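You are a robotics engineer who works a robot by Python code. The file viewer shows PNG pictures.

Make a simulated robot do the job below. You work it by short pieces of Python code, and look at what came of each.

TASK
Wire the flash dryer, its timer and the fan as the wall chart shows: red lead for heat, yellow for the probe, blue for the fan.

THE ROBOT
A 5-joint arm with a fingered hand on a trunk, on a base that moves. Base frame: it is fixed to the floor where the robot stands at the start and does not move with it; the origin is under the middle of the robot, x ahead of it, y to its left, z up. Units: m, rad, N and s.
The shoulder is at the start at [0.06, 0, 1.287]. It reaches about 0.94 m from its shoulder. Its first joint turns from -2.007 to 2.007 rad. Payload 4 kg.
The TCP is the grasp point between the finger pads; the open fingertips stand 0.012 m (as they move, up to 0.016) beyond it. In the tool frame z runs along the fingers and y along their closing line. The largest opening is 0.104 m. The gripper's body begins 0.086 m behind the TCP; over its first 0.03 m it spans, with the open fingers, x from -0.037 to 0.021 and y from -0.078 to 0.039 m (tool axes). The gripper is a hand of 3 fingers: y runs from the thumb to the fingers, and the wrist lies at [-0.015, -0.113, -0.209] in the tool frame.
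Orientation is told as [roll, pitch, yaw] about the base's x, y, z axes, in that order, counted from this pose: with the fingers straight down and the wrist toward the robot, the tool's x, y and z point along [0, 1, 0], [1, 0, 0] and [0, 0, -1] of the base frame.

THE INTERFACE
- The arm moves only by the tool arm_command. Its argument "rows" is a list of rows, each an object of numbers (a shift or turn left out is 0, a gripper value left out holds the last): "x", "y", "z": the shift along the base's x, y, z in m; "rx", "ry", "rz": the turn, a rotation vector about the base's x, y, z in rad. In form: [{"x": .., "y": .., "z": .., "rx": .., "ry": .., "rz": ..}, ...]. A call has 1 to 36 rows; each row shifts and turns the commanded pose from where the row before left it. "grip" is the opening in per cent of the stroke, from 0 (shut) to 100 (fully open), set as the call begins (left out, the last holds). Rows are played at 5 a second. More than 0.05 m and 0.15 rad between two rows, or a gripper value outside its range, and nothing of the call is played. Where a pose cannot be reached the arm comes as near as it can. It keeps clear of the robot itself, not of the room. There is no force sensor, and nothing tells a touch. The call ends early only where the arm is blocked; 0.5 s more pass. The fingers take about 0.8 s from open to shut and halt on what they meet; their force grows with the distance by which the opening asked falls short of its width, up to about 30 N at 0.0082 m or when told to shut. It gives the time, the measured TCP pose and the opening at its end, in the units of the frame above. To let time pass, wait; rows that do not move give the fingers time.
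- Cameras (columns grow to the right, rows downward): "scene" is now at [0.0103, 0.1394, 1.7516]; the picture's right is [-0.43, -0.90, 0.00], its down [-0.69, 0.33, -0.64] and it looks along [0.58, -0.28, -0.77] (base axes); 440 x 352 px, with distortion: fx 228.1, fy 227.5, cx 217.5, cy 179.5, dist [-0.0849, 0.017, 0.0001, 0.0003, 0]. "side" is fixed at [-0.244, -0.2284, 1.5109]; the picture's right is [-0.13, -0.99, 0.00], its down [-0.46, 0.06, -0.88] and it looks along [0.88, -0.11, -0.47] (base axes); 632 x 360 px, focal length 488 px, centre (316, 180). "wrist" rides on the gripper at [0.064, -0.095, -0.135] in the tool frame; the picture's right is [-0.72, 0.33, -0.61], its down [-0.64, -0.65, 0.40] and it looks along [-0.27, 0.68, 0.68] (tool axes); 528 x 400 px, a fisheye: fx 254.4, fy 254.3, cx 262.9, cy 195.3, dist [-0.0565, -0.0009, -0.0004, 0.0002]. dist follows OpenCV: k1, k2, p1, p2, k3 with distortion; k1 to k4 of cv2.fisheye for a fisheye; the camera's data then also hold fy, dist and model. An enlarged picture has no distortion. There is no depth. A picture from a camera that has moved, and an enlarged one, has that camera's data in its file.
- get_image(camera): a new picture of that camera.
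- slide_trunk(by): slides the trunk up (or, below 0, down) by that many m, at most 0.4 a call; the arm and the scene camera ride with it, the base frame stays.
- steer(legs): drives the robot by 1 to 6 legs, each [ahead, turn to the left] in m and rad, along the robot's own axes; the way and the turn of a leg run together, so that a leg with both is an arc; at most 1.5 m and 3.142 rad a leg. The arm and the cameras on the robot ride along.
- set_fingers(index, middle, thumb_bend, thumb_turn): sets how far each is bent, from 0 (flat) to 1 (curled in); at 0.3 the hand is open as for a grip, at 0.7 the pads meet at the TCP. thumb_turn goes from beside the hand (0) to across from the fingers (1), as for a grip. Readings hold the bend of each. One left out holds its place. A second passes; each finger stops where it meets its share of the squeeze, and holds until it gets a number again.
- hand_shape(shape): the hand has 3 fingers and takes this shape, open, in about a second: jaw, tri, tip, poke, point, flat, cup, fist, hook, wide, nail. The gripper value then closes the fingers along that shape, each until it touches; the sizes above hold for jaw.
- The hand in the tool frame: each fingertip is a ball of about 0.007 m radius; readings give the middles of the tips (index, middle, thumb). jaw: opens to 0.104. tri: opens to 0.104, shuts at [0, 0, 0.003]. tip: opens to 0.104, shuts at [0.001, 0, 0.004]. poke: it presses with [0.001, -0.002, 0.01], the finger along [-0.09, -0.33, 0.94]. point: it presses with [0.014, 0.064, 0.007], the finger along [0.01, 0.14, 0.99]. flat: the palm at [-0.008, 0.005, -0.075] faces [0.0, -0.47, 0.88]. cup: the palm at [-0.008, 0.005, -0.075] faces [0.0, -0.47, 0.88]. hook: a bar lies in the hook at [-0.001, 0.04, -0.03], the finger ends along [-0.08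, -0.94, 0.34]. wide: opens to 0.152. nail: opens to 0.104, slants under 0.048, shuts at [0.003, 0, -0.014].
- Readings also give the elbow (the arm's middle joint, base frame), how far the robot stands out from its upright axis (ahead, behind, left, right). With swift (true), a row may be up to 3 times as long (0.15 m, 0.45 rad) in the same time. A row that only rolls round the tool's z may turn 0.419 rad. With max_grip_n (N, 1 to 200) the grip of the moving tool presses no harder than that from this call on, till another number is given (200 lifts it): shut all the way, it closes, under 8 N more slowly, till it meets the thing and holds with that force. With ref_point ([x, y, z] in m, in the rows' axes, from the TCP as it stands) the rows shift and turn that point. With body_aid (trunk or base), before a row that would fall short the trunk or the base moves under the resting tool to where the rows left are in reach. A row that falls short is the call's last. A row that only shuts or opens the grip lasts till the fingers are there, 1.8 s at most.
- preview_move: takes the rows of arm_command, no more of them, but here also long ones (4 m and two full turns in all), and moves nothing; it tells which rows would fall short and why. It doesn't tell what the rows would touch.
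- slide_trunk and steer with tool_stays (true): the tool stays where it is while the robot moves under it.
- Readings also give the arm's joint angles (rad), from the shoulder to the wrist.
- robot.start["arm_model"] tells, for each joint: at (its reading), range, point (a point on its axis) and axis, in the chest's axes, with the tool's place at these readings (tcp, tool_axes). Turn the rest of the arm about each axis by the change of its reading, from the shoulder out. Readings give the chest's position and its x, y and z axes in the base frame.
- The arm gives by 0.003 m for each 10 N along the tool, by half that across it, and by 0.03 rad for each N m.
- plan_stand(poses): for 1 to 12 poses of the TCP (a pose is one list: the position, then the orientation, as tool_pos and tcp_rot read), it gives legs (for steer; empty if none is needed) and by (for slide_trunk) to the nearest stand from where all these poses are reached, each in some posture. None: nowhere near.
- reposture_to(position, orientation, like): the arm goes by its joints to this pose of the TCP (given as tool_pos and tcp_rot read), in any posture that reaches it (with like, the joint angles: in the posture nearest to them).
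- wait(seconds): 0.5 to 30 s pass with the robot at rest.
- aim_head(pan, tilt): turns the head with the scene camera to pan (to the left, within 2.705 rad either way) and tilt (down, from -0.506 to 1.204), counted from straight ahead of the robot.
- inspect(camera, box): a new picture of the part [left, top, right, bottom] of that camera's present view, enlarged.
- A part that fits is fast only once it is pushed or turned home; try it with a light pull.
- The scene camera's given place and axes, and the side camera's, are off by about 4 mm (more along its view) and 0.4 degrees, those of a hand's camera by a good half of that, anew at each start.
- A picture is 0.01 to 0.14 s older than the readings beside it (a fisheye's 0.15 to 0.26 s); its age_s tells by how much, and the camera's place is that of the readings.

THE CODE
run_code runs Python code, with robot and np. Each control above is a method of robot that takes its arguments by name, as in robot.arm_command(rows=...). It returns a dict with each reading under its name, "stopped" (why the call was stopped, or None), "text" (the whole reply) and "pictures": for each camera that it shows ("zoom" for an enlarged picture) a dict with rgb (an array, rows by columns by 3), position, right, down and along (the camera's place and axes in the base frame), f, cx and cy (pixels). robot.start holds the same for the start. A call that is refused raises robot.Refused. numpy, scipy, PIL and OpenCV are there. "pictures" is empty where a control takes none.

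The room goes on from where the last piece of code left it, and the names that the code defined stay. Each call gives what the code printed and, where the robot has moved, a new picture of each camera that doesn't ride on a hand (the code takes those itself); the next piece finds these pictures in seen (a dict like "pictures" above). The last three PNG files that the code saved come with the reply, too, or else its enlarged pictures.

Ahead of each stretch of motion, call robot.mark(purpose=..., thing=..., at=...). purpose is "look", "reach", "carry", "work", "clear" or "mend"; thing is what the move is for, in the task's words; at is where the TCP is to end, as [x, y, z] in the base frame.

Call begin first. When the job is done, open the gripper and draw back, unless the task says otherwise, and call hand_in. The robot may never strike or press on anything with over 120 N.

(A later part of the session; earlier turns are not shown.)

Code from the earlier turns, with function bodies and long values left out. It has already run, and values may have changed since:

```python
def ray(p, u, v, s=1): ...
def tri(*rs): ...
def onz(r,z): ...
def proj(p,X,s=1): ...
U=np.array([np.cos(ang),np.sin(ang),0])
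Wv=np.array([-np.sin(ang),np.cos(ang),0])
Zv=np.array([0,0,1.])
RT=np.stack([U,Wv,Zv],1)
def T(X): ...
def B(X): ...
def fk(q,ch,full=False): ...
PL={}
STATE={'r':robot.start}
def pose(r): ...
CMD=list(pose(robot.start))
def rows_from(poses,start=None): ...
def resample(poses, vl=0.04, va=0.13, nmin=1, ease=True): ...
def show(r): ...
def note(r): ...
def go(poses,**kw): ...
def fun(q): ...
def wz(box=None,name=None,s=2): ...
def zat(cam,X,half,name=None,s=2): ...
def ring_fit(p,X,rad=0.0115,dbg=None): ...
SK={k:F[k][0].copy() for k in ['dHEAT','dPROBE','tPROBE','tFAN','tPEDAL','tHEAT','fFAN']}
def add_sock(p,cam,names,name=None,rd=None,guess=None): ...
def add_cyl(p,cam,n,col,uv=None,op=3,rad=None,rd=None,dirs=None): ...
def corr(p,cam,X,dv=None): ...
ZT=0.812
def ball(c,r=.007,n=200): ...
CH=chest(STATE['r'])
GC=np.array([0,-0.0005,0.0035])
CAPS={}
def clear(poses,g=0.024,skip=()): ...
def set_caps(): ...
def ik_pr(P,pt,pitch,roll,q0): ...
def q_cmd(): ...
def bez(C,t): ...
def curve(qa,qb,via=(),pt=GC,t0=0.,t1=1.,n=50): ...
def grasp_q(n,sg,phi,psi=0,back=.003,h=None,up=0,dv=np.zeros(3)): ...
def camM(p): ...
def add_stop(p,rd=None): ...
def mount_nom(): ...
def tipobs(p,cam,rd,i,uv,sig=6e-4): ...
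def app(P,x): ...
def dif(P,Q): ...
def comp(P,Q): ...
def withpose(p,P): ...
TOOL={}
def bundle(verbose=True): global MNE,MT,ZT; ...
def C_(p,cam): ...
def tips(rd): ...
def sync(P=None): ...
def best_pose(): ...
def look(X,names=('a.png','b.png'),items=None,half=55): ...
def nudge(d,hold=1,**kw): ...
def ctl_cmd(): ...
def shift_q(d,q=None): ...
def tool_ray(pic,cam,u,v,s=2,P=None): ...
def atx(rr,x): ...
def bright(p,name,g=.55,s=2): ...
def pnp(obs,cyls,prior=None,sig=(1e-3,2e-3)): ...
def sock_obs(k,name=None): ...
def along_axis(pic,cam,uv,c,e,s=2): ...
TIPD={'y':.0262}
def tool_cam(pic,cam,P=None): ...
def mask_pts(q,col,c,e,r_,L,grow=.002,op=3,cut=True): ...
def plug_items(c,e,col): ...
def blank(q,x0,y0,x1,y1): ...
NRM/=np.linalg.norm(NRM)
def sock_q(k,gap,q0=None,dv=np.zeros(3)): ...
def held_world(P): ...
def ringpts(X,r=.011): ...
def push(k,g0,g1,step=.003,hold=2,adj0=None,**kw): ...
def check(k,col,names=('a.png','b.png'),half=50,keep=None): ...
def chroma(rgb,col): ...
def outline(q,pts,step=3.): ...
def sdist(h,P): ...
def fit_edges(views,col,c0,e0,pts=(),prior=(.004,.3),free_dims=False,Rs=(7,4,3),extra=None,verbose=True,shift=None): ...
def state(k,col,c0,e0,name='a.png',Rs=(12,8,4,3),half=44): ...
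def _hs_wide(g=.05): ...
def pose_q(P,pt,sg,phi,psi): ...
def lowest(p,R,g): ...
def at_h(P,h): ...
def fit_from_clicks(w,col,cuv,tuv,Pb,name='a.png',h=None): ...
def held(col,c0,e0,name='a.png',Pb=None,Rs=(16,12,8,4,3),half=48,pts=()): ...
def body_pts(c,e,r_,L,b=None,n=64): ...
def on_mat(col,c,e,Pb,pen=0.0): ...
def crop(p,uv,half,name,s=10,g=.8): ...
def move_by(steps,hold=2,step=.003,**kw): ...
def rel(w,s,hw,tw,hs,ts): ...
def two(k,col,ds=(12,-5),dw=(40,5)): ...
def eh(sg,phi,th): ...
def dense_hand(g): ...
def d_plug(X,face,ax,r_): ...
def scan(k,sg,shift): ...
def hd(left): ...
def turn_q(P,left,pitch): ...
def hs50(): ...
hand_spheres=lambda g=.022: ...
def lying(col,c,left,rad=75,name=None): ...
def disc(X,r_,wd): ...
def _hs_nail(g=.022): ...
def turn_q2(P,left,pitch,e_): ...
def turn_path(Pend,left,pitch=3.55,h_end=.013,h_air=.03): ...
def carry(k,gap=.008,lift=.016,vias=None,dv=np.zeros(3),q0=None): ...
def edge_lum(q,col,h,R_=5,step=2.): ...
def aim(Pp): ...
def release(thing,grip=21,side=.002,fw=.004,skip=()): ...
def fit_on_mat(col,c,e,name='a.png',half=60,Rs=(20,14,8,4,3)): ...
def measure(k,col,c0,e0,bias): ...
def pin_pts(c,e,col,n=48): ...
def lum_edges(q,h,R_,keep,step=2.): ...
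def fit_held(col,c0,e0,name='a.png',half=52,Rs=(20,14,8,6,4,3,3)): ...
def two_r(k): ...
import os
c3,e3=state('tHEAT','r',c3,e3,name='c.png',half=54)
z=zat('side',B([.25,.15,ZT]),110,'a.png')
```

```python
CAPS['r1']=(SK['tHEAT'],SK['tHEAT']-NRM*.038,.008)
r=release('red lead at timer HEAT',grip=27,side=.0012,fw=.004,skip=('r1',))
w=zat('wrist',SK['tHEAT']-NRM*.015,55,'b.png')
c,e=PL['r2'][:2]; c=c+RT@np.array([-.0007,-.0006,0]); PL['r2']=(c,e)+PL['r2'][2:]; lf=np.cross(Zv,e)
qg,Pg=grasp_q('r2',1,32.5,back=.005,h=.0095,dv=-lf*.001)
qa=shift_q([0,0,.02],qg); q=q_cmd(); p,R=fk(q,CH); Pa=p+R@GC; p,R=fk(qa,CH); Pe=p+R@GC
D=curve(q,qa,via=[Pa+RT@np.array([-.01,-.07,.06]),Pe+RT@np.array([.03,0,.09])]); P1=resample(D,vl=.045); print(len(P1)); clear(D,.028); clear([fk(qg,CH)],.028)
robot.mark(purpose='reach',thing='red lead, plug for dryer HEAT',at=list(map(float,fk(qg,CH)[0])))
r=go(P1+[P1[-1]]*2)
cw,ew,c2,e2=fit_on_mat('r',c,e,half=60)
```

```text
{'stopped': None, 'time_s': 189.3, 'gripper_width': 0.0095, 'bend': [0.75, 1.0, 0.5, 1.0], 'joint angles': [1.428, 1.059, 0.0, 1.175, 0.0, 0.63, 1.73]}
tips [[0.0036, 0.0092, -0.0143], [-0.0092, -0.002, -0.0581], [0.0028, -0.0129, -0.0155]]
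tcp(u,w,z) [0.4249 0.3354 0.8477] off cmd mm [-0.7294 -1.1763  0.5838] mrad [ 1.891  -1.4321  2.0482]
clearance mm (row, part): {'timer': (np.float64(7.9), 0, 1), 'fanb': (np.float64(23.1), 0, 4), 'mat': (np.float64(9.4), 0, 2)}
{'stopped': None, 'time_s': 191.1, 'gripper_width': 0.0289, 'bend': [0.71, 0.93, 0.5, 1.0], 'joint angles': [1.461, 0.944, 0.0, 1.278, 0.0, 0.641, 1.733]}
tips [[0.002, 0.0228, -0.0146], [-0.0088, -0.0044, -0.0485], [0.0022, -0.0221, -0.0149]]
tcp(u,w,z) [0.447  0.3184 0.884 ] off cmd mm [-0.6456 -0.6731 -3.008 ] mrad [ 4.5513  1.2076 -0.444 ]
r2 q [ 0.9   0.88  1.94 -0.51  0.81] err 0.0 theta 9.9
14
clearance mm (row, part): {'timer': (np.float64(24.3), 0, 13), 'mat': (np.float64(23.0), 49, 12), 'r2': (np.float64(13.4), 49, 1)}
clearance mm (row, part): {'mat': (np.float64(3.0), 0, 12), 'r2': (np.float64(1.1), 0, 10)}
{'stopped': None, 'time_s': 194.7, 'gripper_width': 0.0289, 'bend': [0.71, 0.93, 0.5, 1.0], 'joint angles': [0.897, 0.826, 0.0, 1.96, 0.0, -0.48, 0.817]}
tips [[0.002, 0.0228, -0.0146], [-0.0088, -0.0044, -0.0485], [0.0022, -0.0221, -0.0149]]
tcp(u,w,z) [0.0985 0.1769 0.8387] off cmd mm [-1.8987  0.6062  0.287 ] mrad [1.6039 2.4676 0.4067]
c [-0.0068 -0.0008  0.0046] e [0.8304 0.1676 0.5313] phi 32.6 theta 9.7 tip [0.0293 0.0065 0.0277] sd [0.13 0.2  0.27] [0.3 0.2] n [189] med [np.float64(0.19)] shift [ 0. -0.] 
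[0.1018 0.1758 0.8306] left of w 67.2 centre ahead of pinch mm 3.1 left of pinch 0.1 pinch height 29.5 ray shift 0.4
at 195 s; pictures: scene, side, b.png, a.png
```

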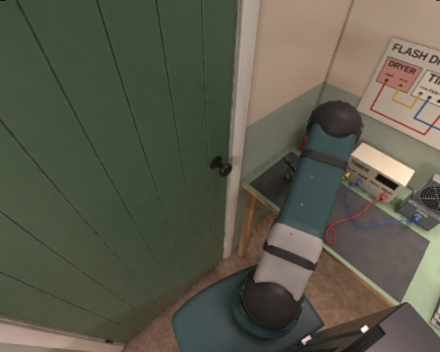

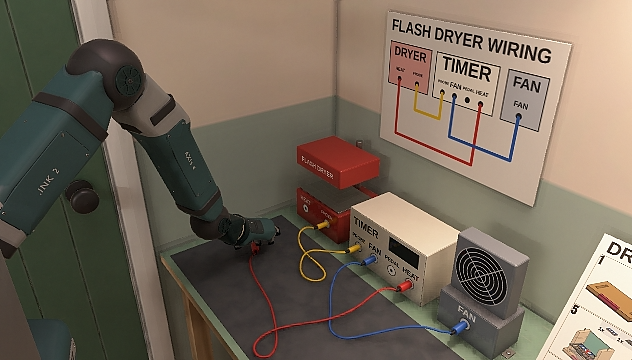

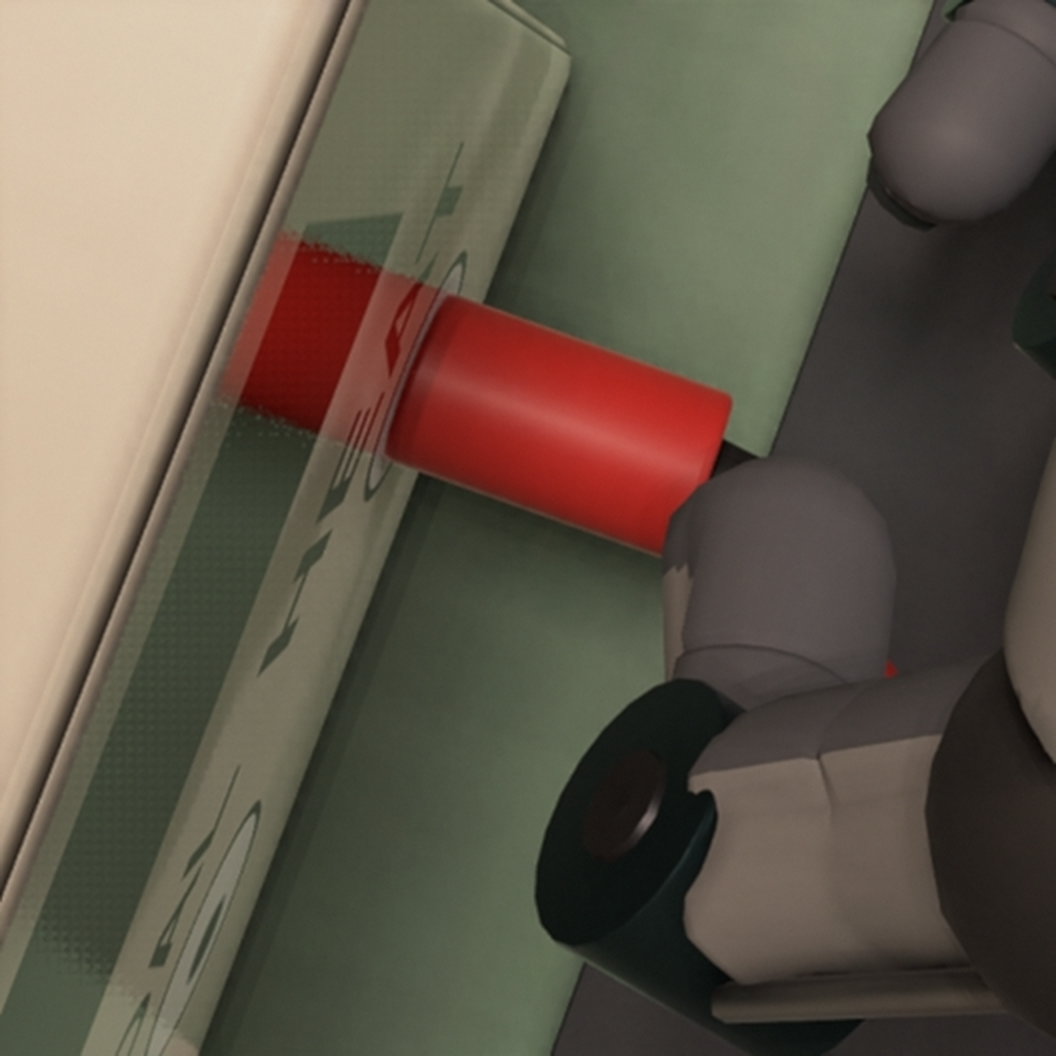

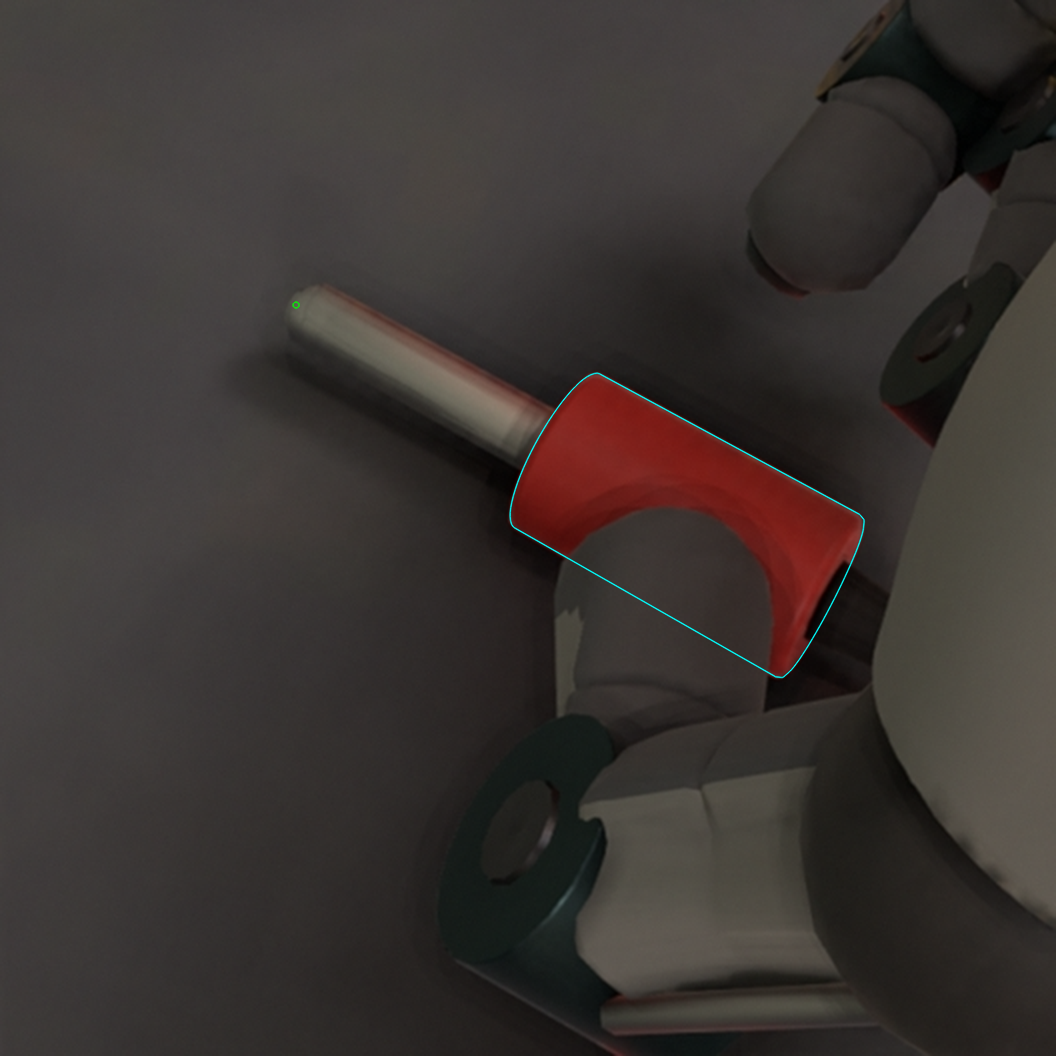

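```python
d=RT.T@(-e*.0012-lf*.0007)
q=q_cmd(); P=[fk(shift_q(d+np.array([0,0,-h_]),q),CH) for h_ in (.008,.015,.019,.0199)]
r=go(P); print([round((t[2]-ZT)*1e3,1) for t in tips(r)])
r=go([P[-1]]*2,grip=0,max_grip_n=6); print([round((t[2]-ZT)*1e3,1) for t in tips(r)])
e0=eh(1,31,3); cf,ef,w=fit_held('r',GC+e0*.005+np.array([0,-.001,0]),e0,Rs=(26,20,14,8,6,4,3,3),half=55)
```

```text
{'stopped': None, 'time_s': 195.9, 'gripper_width': 0.0289, 'bend': [0.71, 0.93, 0.5, 1.0], 'joint angles': [0.899, 0.88, 0.0, 1.941, 0.0, -0.513, 0.819]}
tips [[0.002, 0.0228, -0.0146], [-0.0088, -0.0044, -0.0485], [0.0022, -0.0221, -0.0149]]
tcp(u,w,z) [0.1003 0.1752 0.8175] off cmd mm [-1.4528 -1.245  -1.013 ] mrad [-0.3371  2.9246  0.6728]
[np.float64(8.1), np.float64(30.8), np.float64(8.5)]
{'stopped': None, 'time_s': 197.4, 'gripper_width': 0.0115, 'bend': [0.75, 0.94, 0.5, 1.0], 'joint angles': [0.899, 0.878, 0.0, 1.943, 0.0, -0.513, 0.819]}
tips [[0.0028, 0.0085, -0.013], [-0.0085, -0.0035, -0.0488], [0.0019, -0.0183, -0.0151]]
tcp(u,w,z) [0.1005 0.1751 0.8179] off cmd mm [-1.2766 -1.3397 -0.613 ] mrad [-0.3371  2.9246  0.6728]
[np.float64(7.6), np.float64(31.7), np.float64(8.9)]
c [ 0.0055 -0.0013 -0.0084] e [0.4793 0.1104 0.8707] phi 61.2 theta 6.3 tip [0.0263 0.0034 0.0293] sd [0.4  0.55 0.71] [2.6 1.7] n [122] med [np.float64(1.21)] shift [-0.  0.] 
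height 0.0048 slope -28.3 ahead 0.0068 axis off the tips [-0.1  2.8 -0.3]
at 197 s; pictures: scene, side, a.png
```

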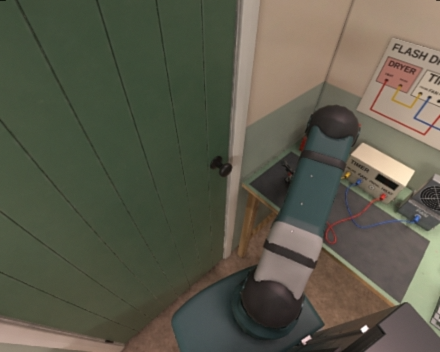

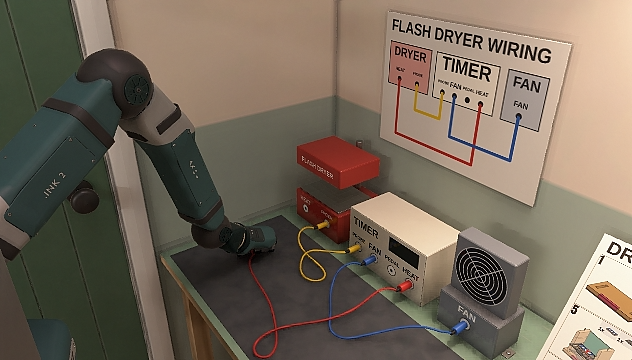

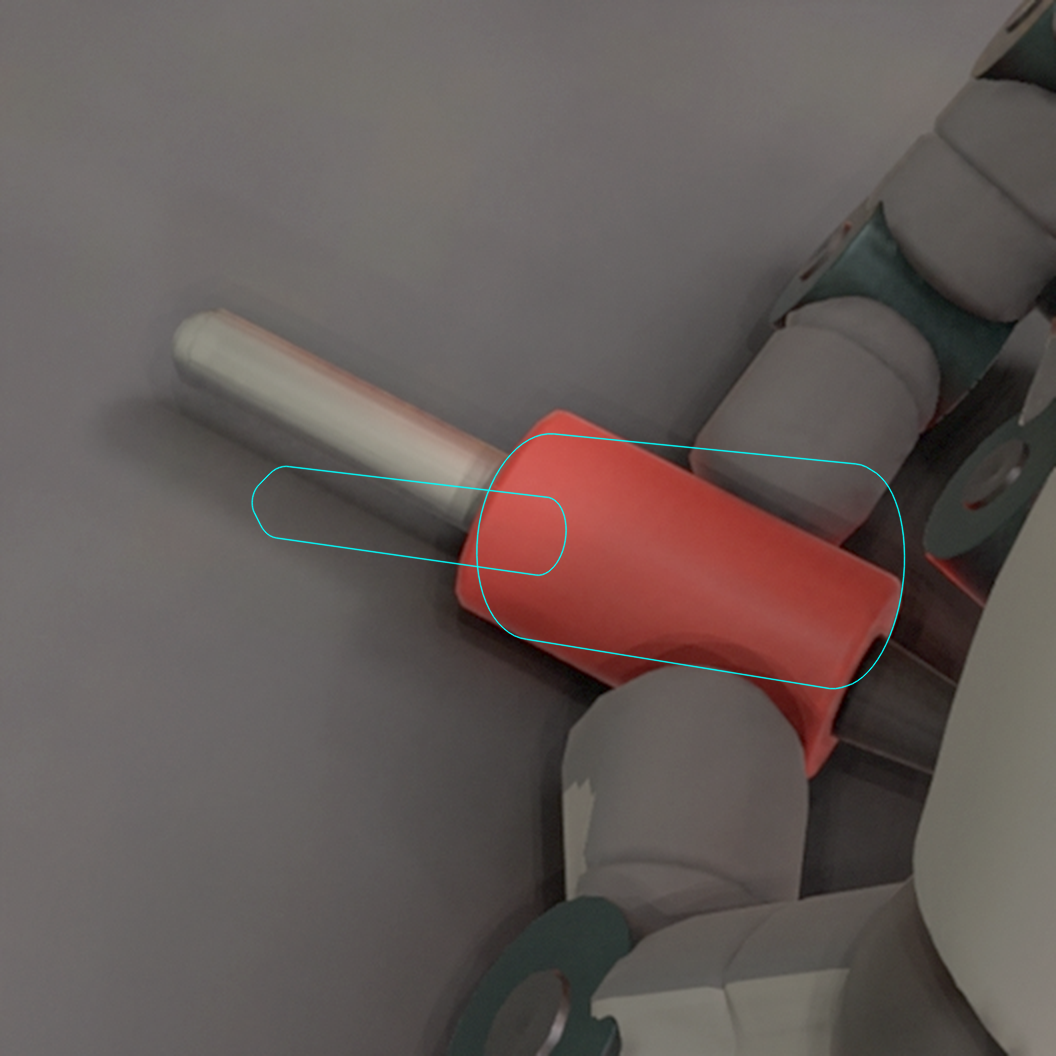

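```python
r=go([fk(q_cmd(),CH)]*6,grip=0,max_grip_n=30)
Pb=best_pose(); TOOL[r['time_s']]=Pb; mid=np.mean(np.array(r['fingertips'])[[0,2]],0); e0=eh(1,32,1)
cw,ew,c2,e2=fit_on_mat('r',Pb[0]+Pb[1]@(mid+e0*.005),Pb[1]@e0,name='b.png',half=56,Rs=(20,14,8,4,3))
cH,eH,w=fit_held('r',c2,e2,Rs=(14,8,6,4,3,3),half=54); os.remove('b.png')
```

```text
{'stopped': None, 'time_s': 198.9, 'gripper_width': 0.0067, 'bend': [0.74, 1.0, 0.5, 1.0], 'joint angles': [0.899, 0.878, 0.0, 1.941, 0.0, -0.511, 0.817]}
tips [[0.0042, 0.0099, -0.0118], [-0.0086, -0.0019, -0.0586], [0.0013, -0.0142, -0.0154]]
tcp(u,w,z) [0.1005 0.1767 0.8195] off cmd mm [-1.2303  0.2249  0.987 ] mrad [1.6094 2.4651 0.6756]
c [ 0.0058 -0.0029 -0.0103] e [0.8431 0.01   0.5376] phi 32.5 theta 0.6 tip [ 0.0424 -0.0024  0.0131] sd [0.08 0.16 0.2 ] [0.2 0.2] n [234] med [np.float64(0.14)] shift [-0. -0.] 
[0.1005 0.1749 0.8306] left of w 76.1 centre ahead of pinch mm 5.6 left of pinch 1.5 pinch height 10.5 ray shift 0.7
c [ 0.0058 -0.0028 -0.0102] e [0.8454 0.0076 0.534 ] phi 32.3 theta 0.4 tip [ 0.0425 -0.0025  0.013 ] sd [0.1  0.18 0.23] [0.4 0.3] n [242] med [np.float64(0.14)] shift [ 0. -0.] 
height 0.0084 slope 0.4 ahead 0.0044 axis off the tips [-0.7 -0.7  1.1]
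at 199 s; pictures: scene, side, a.png
```

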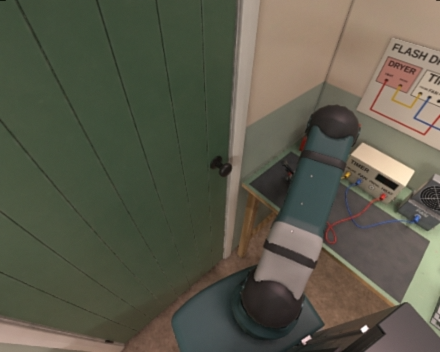

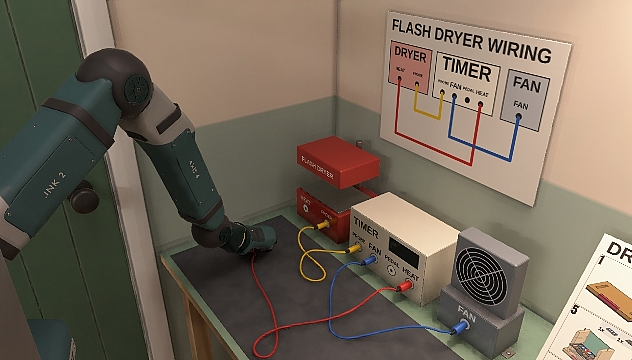

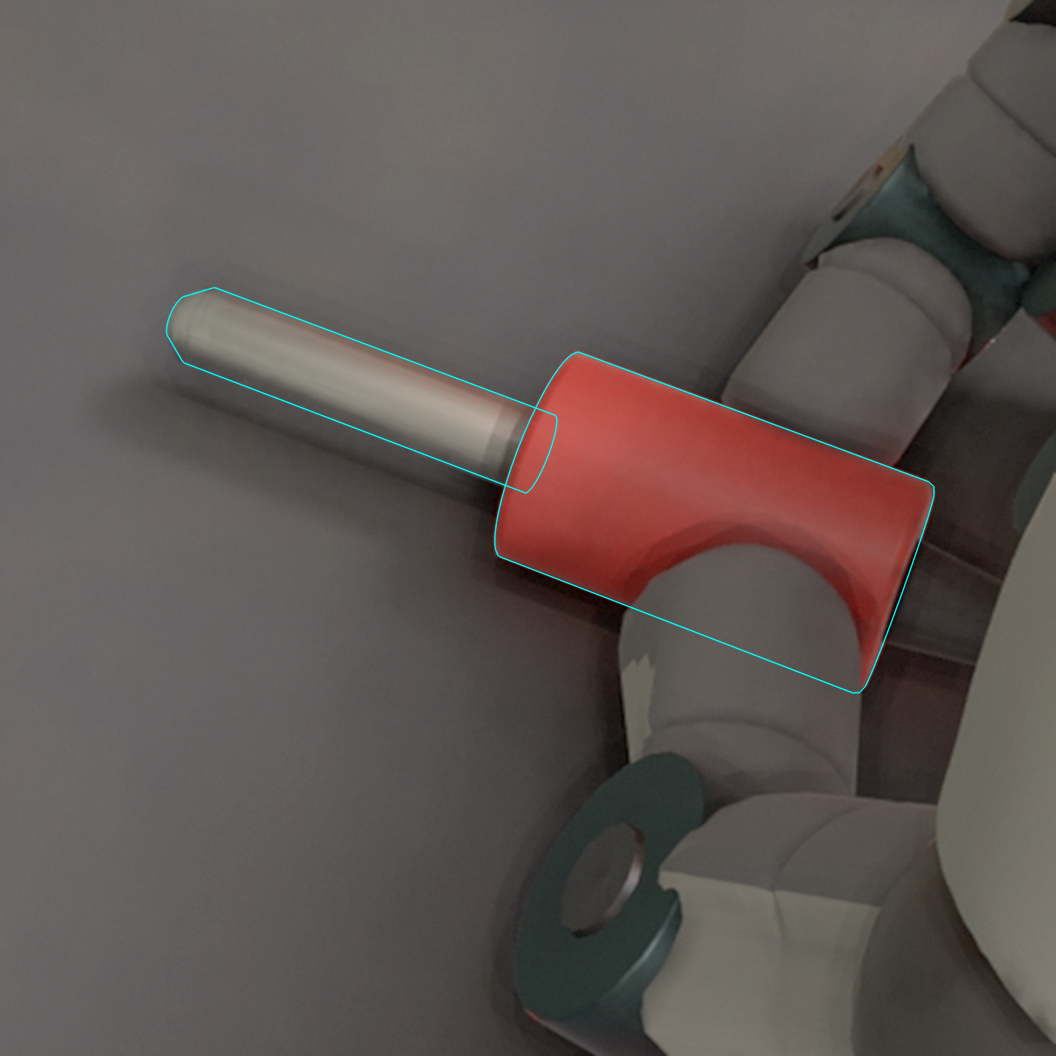

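```python
tipH=cH+eH*TIPD['r']; q0=np.array([.9,1.1,1.1,.4,2.35])
Zc=C_(z,'side'); pts=[onz(ray(Zc,*p,2),h_) for p,h_ in [((845,24),.8600),((805,20),.858),((770,38),.853),((755,80),.845),((768,128),.835),((800,168),.827)]]
print([T(p).round(3).tolist() for p in pts])
for i in range(len(pts)-1): CAPS['yc%d'%i]=(pts[i],pts[i+1],.002)
P3=carry('dHEAT',gap=.007,q0=q0,vias=lambda Pa,Pe:[Pa+Zv*.04,Pe+Zv*.025-Wv*.03])
print([T(p+R@GC).round(3).tolist() for p,R in P3[::2]])
clear(P3[2:],.014,skip=('r2',))
for g in (0,-.015,-.029): q_=sock_q('dHEAT',g,q0); print(g,T((lambda p,R:p+R@hand_spheres(.014)[0][4])(*fk(q_,CH))).round(3),end=' '); clear([fk(q_,CH)],.014,skip=('r2',))
print('pin',[T(p+R@tipH).round(3).tolist() for p,R in P3[::3]])
```

```text
[[0.151, 0.313, 0.86], [0.136, 0.302, 0.858], [0.133, 0.287, 0.853], [0.145, 0.271, 0.845], [0.165, 0.264, 0.835], [0.186, 0.265, 0.827]]
18 [0.88 1.02 1.34 0.29 2.38]
[[0.108, 0.174, 0.84], [0.107, 0.175, 0.856], [0.101, 0.186, 0.87], [0.094, 0.202, 0.877], [0.087, 0.219, 0.879], [0.079, 0.238, 0.878], [0.072, 0.258, 0.873], [0.068, 0.278, 0.863], [0.067, 0.288, 0.86]]
clearance mm (row, part): {'mat': (np.float64(1.4), 13, 4), 'y2': (np.float64(29.2), 15, 5), 'yc0': (np.float64(16.6), 15, 5), 'yc1': (np.float64(0.5), 15, 5), 'yc2': (np.float64(-0.3), 15, 5), 'yc3': (np.float64(8.3), 14, 5)}
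0 [0.111 0.294 0.833] clearance mm (row, part): {'mat': (np.float64(1.6), 0, 4), 'y2': (np.float64(24.1), 0, 5), 'yc0': (np.float64(10.4), 0, 5), 'yc1': (np.float64(-4.5), 0, 5), 'yc2': (np.float64(-4.5), 0, 5), 'yc3': (np.float64(11.8), 0, 5)}
-0.015 [0.111 0.309 0.833] clearance mm (row, part): {'dryer': (np.float64(26.2), 0, 0), 'mat': (np.float64(1.8), 0, 4), 'y2': (np.float64(14.7), 0, 6), 'yc0': (np.float64(-0.0), 0, 5), 'yc1': (np.float64(-2.8), 0, 5), 'yc2': (np.float64(0.9), 0, 5), 'yc3': (np.float64(16.6), 0, 9)}
-0.029 [0.111 0.323 0.833] clearance mm (row, part): {'dryer': (np.float64(12.2), 0, 0), 'head': (np.float64(17.1), 0, 21), 'mat': (np.float64(2.0), 0, 4), 'y2': (np.float64(6.9), 0, 6), 'yc0': (np.float64(2.7), 0, 5), 'yc1': (np.float64(2.7), 0, 5), 'yc2': (np.float64(5.4), 0, 9), 'yc3': (np.float64(15.2), 0, 9)}
pin [[0.059, 0.184, 0.838], [0.058, 0.196, 0.867], [0.055, 0.23, 0.884], [0.055, 0.268, 0.886], [0.058, 0.305, 0.877], [0.064, 0.331, 0.86]]
at 199 s; pictures: none, as the robot has not moved
```

```python
P3=carry('dHEAT',gap=.007,q0=q0,vias=lambda Pa,Pe:[Pa+Zv*.04,Pe+Zv*.025-Wv*.03-U*.004],dv=np.array([0,0,.0008]))
robot.mark(purpose='carry',thing='red lead to dryer HEAT',at=list(map(float,P3[-1][0])))
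r=go(P3+[P3[-1]]*3)
w,s=two_r('dHEAT'); c3,e3,Pp=measure('dHEAT','r',cH,eH,.0005)
```

```text
18 [0.88 1.02 1.34 0.29 2.38]
{'stopped': None, 'time_s': 203.2, 'gripper_width': 0.0059, 'bend': [0.74, 1.0, 0.5, 1.0], 'joint angles': [0.876, 1.023, 0.0, 1.337, 0.0, 0.293, 2.381]}
tips [[0.003, 0.0096, -0.0126], [-0.0086, -0.0019, -0.0586], [0.0026, -0.0138, -0.0145]]
tcp(u,w,z) [0.0571 0.2984 0.8524] off cmd mm [0.3101 0.297  0.3637] mrad [ 0.2281  0.3598 -1.5109]
a.png origin 270 147 scale 12
b.png origin 204 155 scale 6
arm off [ 0.4 -0.1  0.5]
c [ 0.0054 -0.003  -0.0097] e [ 0.8567 -0.0017  0.5157] phi 31.0 theta -0.1 tip [ 0.0425 -0.0031  0.0127] sd [0.11 0.2  0.26] [0.4 0.2] n [240] med [np.float64(0.14)] shift [-0.  0.] 
dHEAT r 11.15 res 0.059 shift [-0.4 -0.  -0.7]
pnp off cmd [0.59 0.16 0.55]
fit: dir [ 0.013 -0.     0.021] tip-sock [ 0.4 -7.   1.6]
kept: dir [0.001 0.    0.   ] tip-sock [ 0.7 -6.9  1.4]
at 203 s; pictures: scene, side, a.png, b.png, c.png
```

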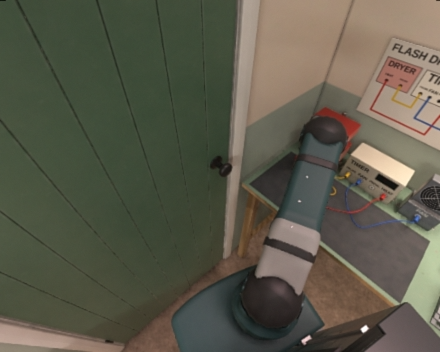

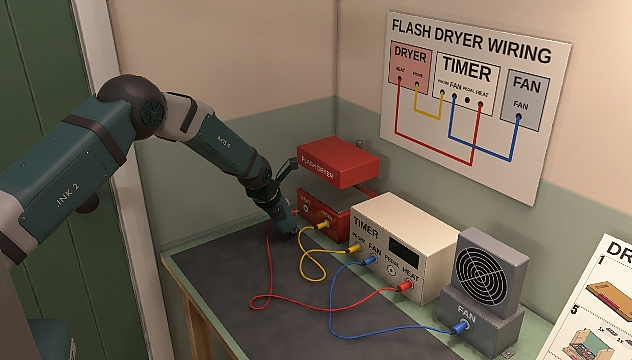

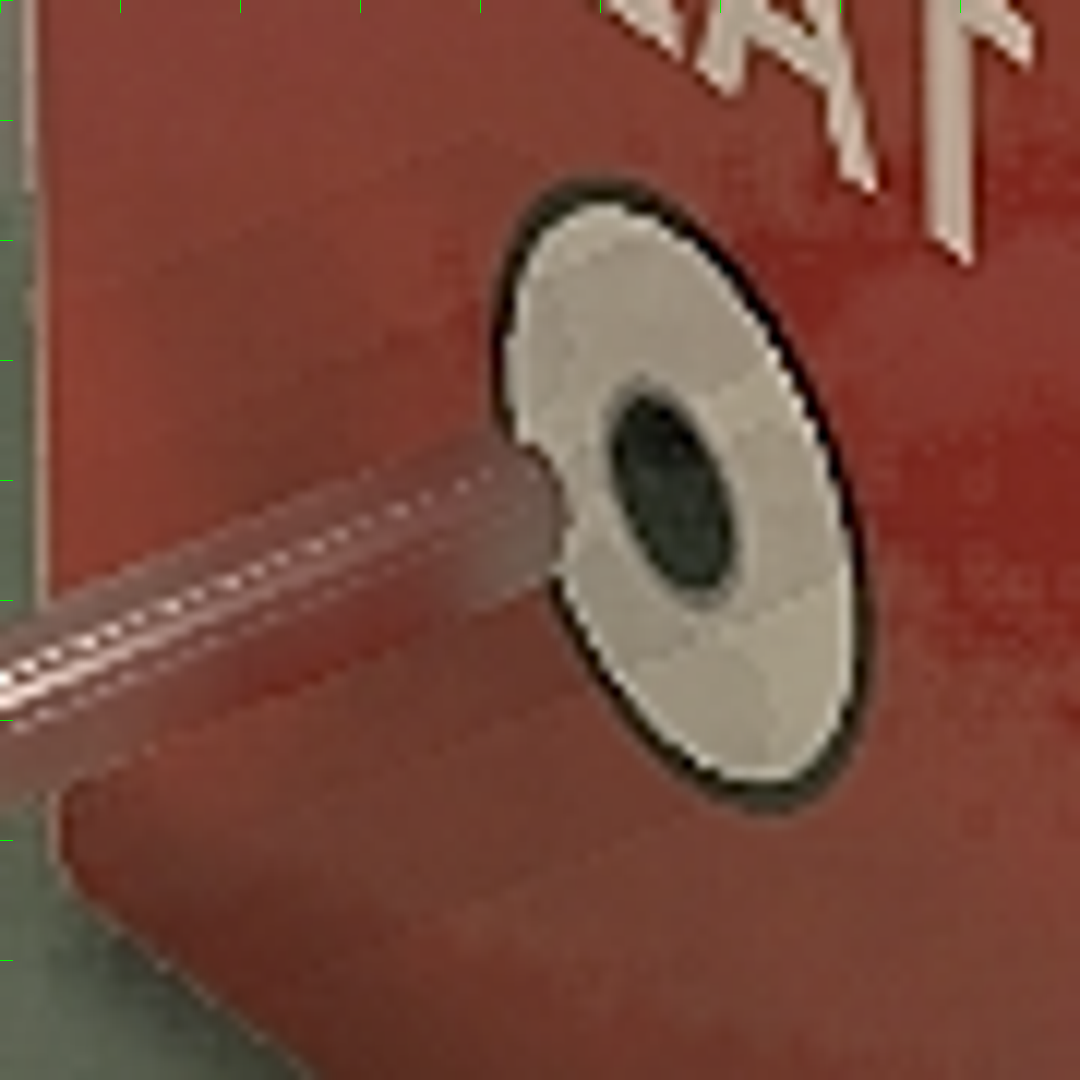

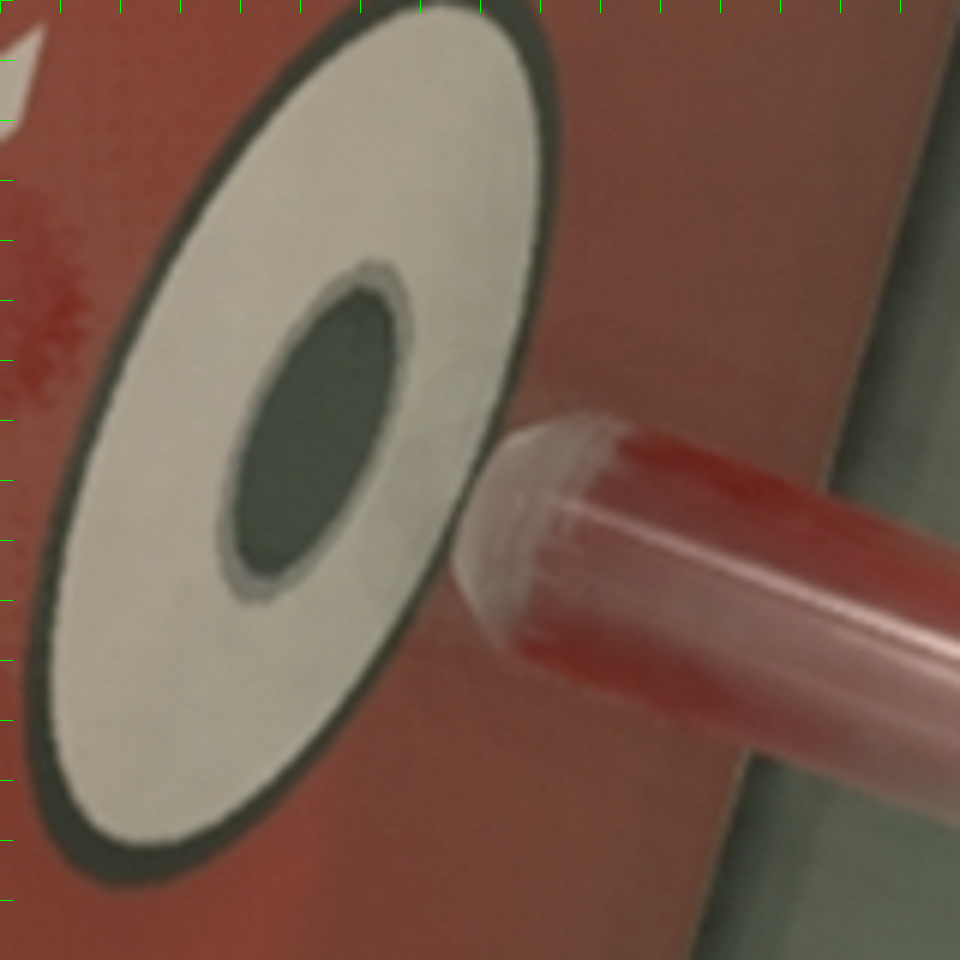

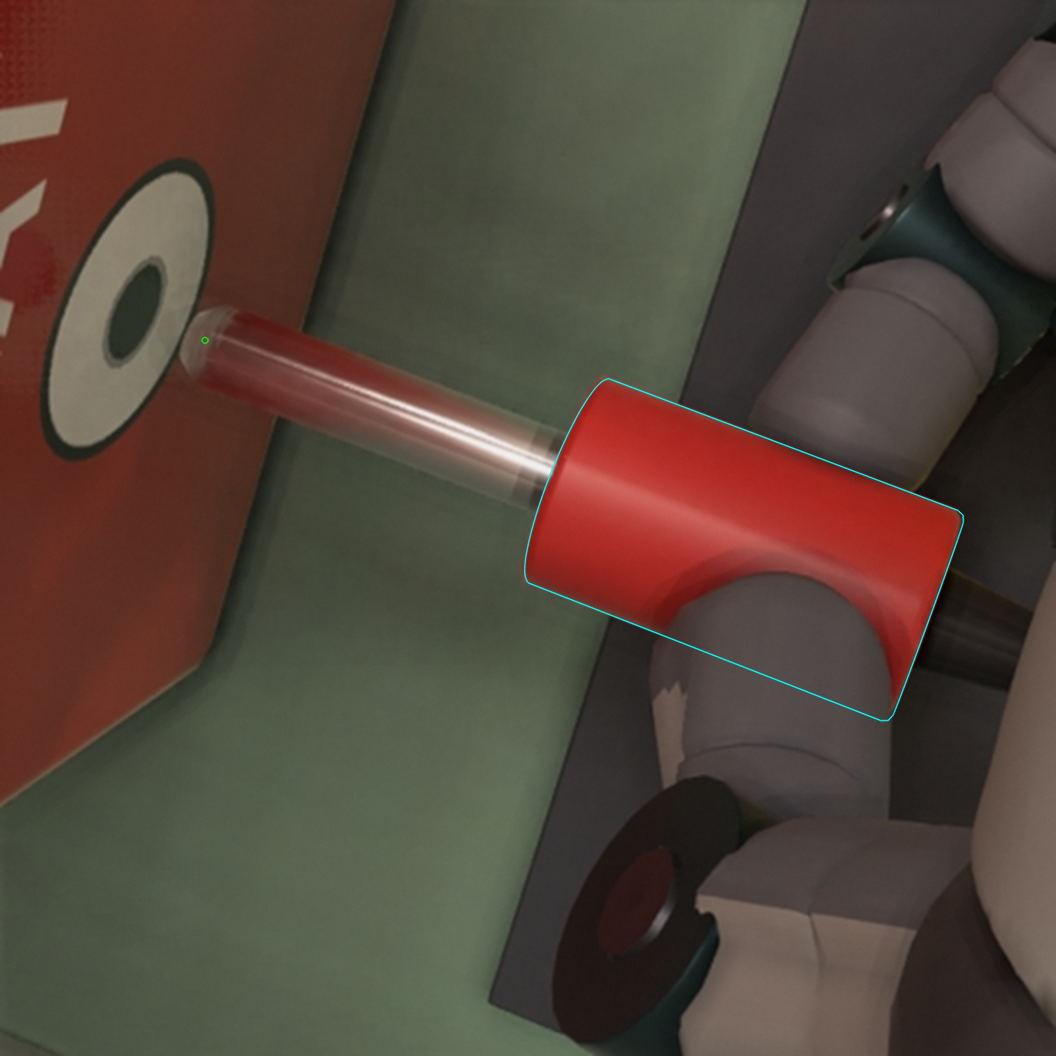

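```python
Sc=C_(s,'side'); Wc=C_(w,'wrist'); Pb=TOOL[STATE['r']['time_s']]
h,e1=tri(ray(Wc,204+315/6,155+432/6),ray(Sc,270+673/12,147+494/12)); t,e2_=tri(ray(Wc,204+508/6,155+517/6),ray(Sc,270+530/12,147+502/12))
print('tip-hole',(RT.T@(t-h)*1e3).round(2),np.round(np.array(e1)*1e3,2),np.round(np.array(e2_)*1e3,2),'hole-SK',(RT.T@(h-SK['dHEAT'])*1e3).round(2))
print('tip in tool',Pb[1].T@(t-Pb[0]),'fit',c3+e3*TIPD['r'])
for dz in (-.04,0,.04):
    n=NRM+Zv*dz+U*.013; a=proj(Sc,t); b=proj(Sc,t-n*.02); print(dz,np.degrees(np.arctan2(b[1]-a[1],a[0]-b[0])).round(1))
z=zat('side',B([.10,.29,.845]),53,'a.png')
```

```text
tip-hole [ 0.46 -6.4   2.17] [0.17 0.17] [0.06 0.06] hole-SK [-0.15 -0.39  0.14]
tip in tool [ 0.0431 -0.0034  0.0128] fit [ 0.0424 -0.0028  0.0131]
-0.04 17.6
0 19.8
0.04 21.9
at 203 s; pictures: a.png
```

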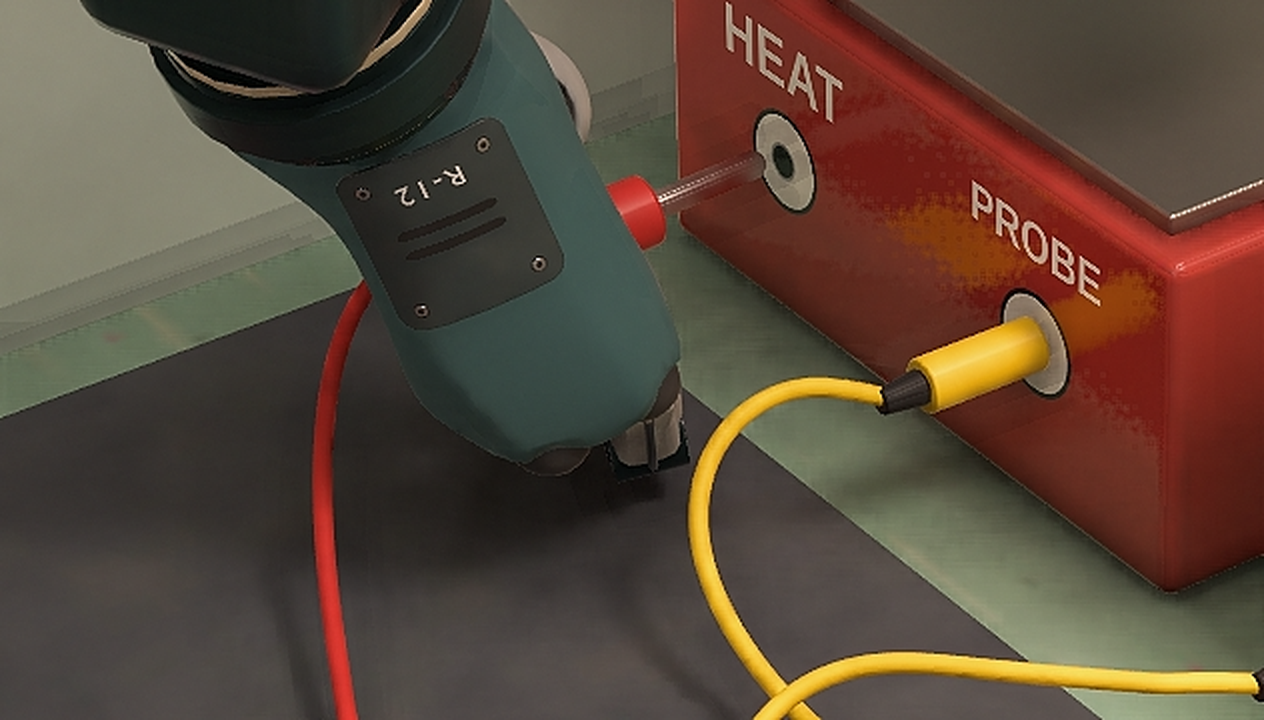

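```python
n=NRM+U*.013+Zv*.040; eH=Pb[1].T@(n/np.linalg.norm(n)); tipH=Pb[1].T@(t-Pb[0]); cH=tipH-eH*TIPD['r']; print(cH,eH)
p,R=CMD; ADJ=RT.T@((p+R@tipH)-(SK['dHEAT']+(t-h))); print(ADJ*1e3); ADJ[1]=0; ADJ[2]+=.0004
q=q_cmd(); P=[]
for g in (.005,.003,.0015,0,-.0015,-.003,-.0045):
    q=sock_q('dHEAT',g,q,ADJ); P.append(fk(q,CH))
qh=sock_q('dHEAT',-.029,q,ADJ); clear(P,.014,skip=('r2',)); clear([fk(qh,CH)],.014,skip=('r2',))
robot.mark(purpose='work',thing='red lead into dryer HEAT',at=list(map(float,fk(qh,CH)[0])))
r=go(P+[P[-1]]*2)
w,s=two_r('dHEAT'); c3,e3,Pp=measure('dHEAT','r',cH,eH,.0005)
```

```text
[ 0.0056 -0.0026 -0.0091] [ 0.8627 -0.017   0.5054]
[-0.5892 -0.26   -0.3609]
clearance mm (row, part): {'mat': (np.float64(3.9), 0, 4), 'y2': (np.float64(20.2), 6, 5), 'yc0': (np.float64(5.6), 6, 5), 'yc1': (np.float64(-5.3), 5, 5), 'yc2': (np.float64(-5.3), 5, 5), 'yc3': (np.float64(10.5), 0, 5)}
clearance mm (row, part): {'dryer': (np.float64(12.5), 0, 1), 'head': (np.float64(10.6), 0, 21), 'mat': (np.float64(4.4), 0, 4), 'y2': (np.float64(8.9), 0, 6), 'yc0': (np.float64(1.9), 0, 5), 'yc1': (np.float64(1.9), 0, 5), 'yc2': (np.float64(8.0), 0, 9), 'yc3': (np.float64(18.2), 0, 9)}
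{'stopped': None, 'time_s': 205.1, 'gripper_width': 0.0059, 'bend': [0.74, 1.0, 0.5, 1.0], 'joint angles': [0.881, 1.059, 0.0, 1.239, 0.0, 0.4, 2.367]}
tips [[0.003, 0.0096, -0.0126], [-0.0086, -0.0019, -0.0586], [0.0026, -0.0138, -0.0145]]
tcp(u,w,z) [0.0565 0.3078 0.8516] off cmd mm [-0.6331 -1.0793 -0.2037] mrad [ 0.5487  3.869  -4.4078]
a.png origin 270 147 scale 12
b.png origin 199 144 scale 6
arm off [ 0.2 -0.8 -0.7]
c [ 0.0056 -0.0032 -0.0098] e [ 0.8825 -0.0265  0.4695] phi 28.0 theta -1.5 tip [ 0.0439 -0.0043  0.0106] sd [0.07 0.12 0.16] [0.5 0.4] n [239] med [np.float64(0.18)] shift [-0.  0.] 
dHEAT r 11.04 res 0.066 shift [0.8 0.  0. ]
pnp off cmd [-0.52 -0.92 -0.52]
fit: dir [ 0.031 -0.001  0.033] tip-sock [0.2 3.2 1.2]
kept: dir [0.004 0.    0.001] tip-sock [-0.9  3.5 -0.5]
at 205 s; pictures: scene, side, a.png, b.png, c.png
```

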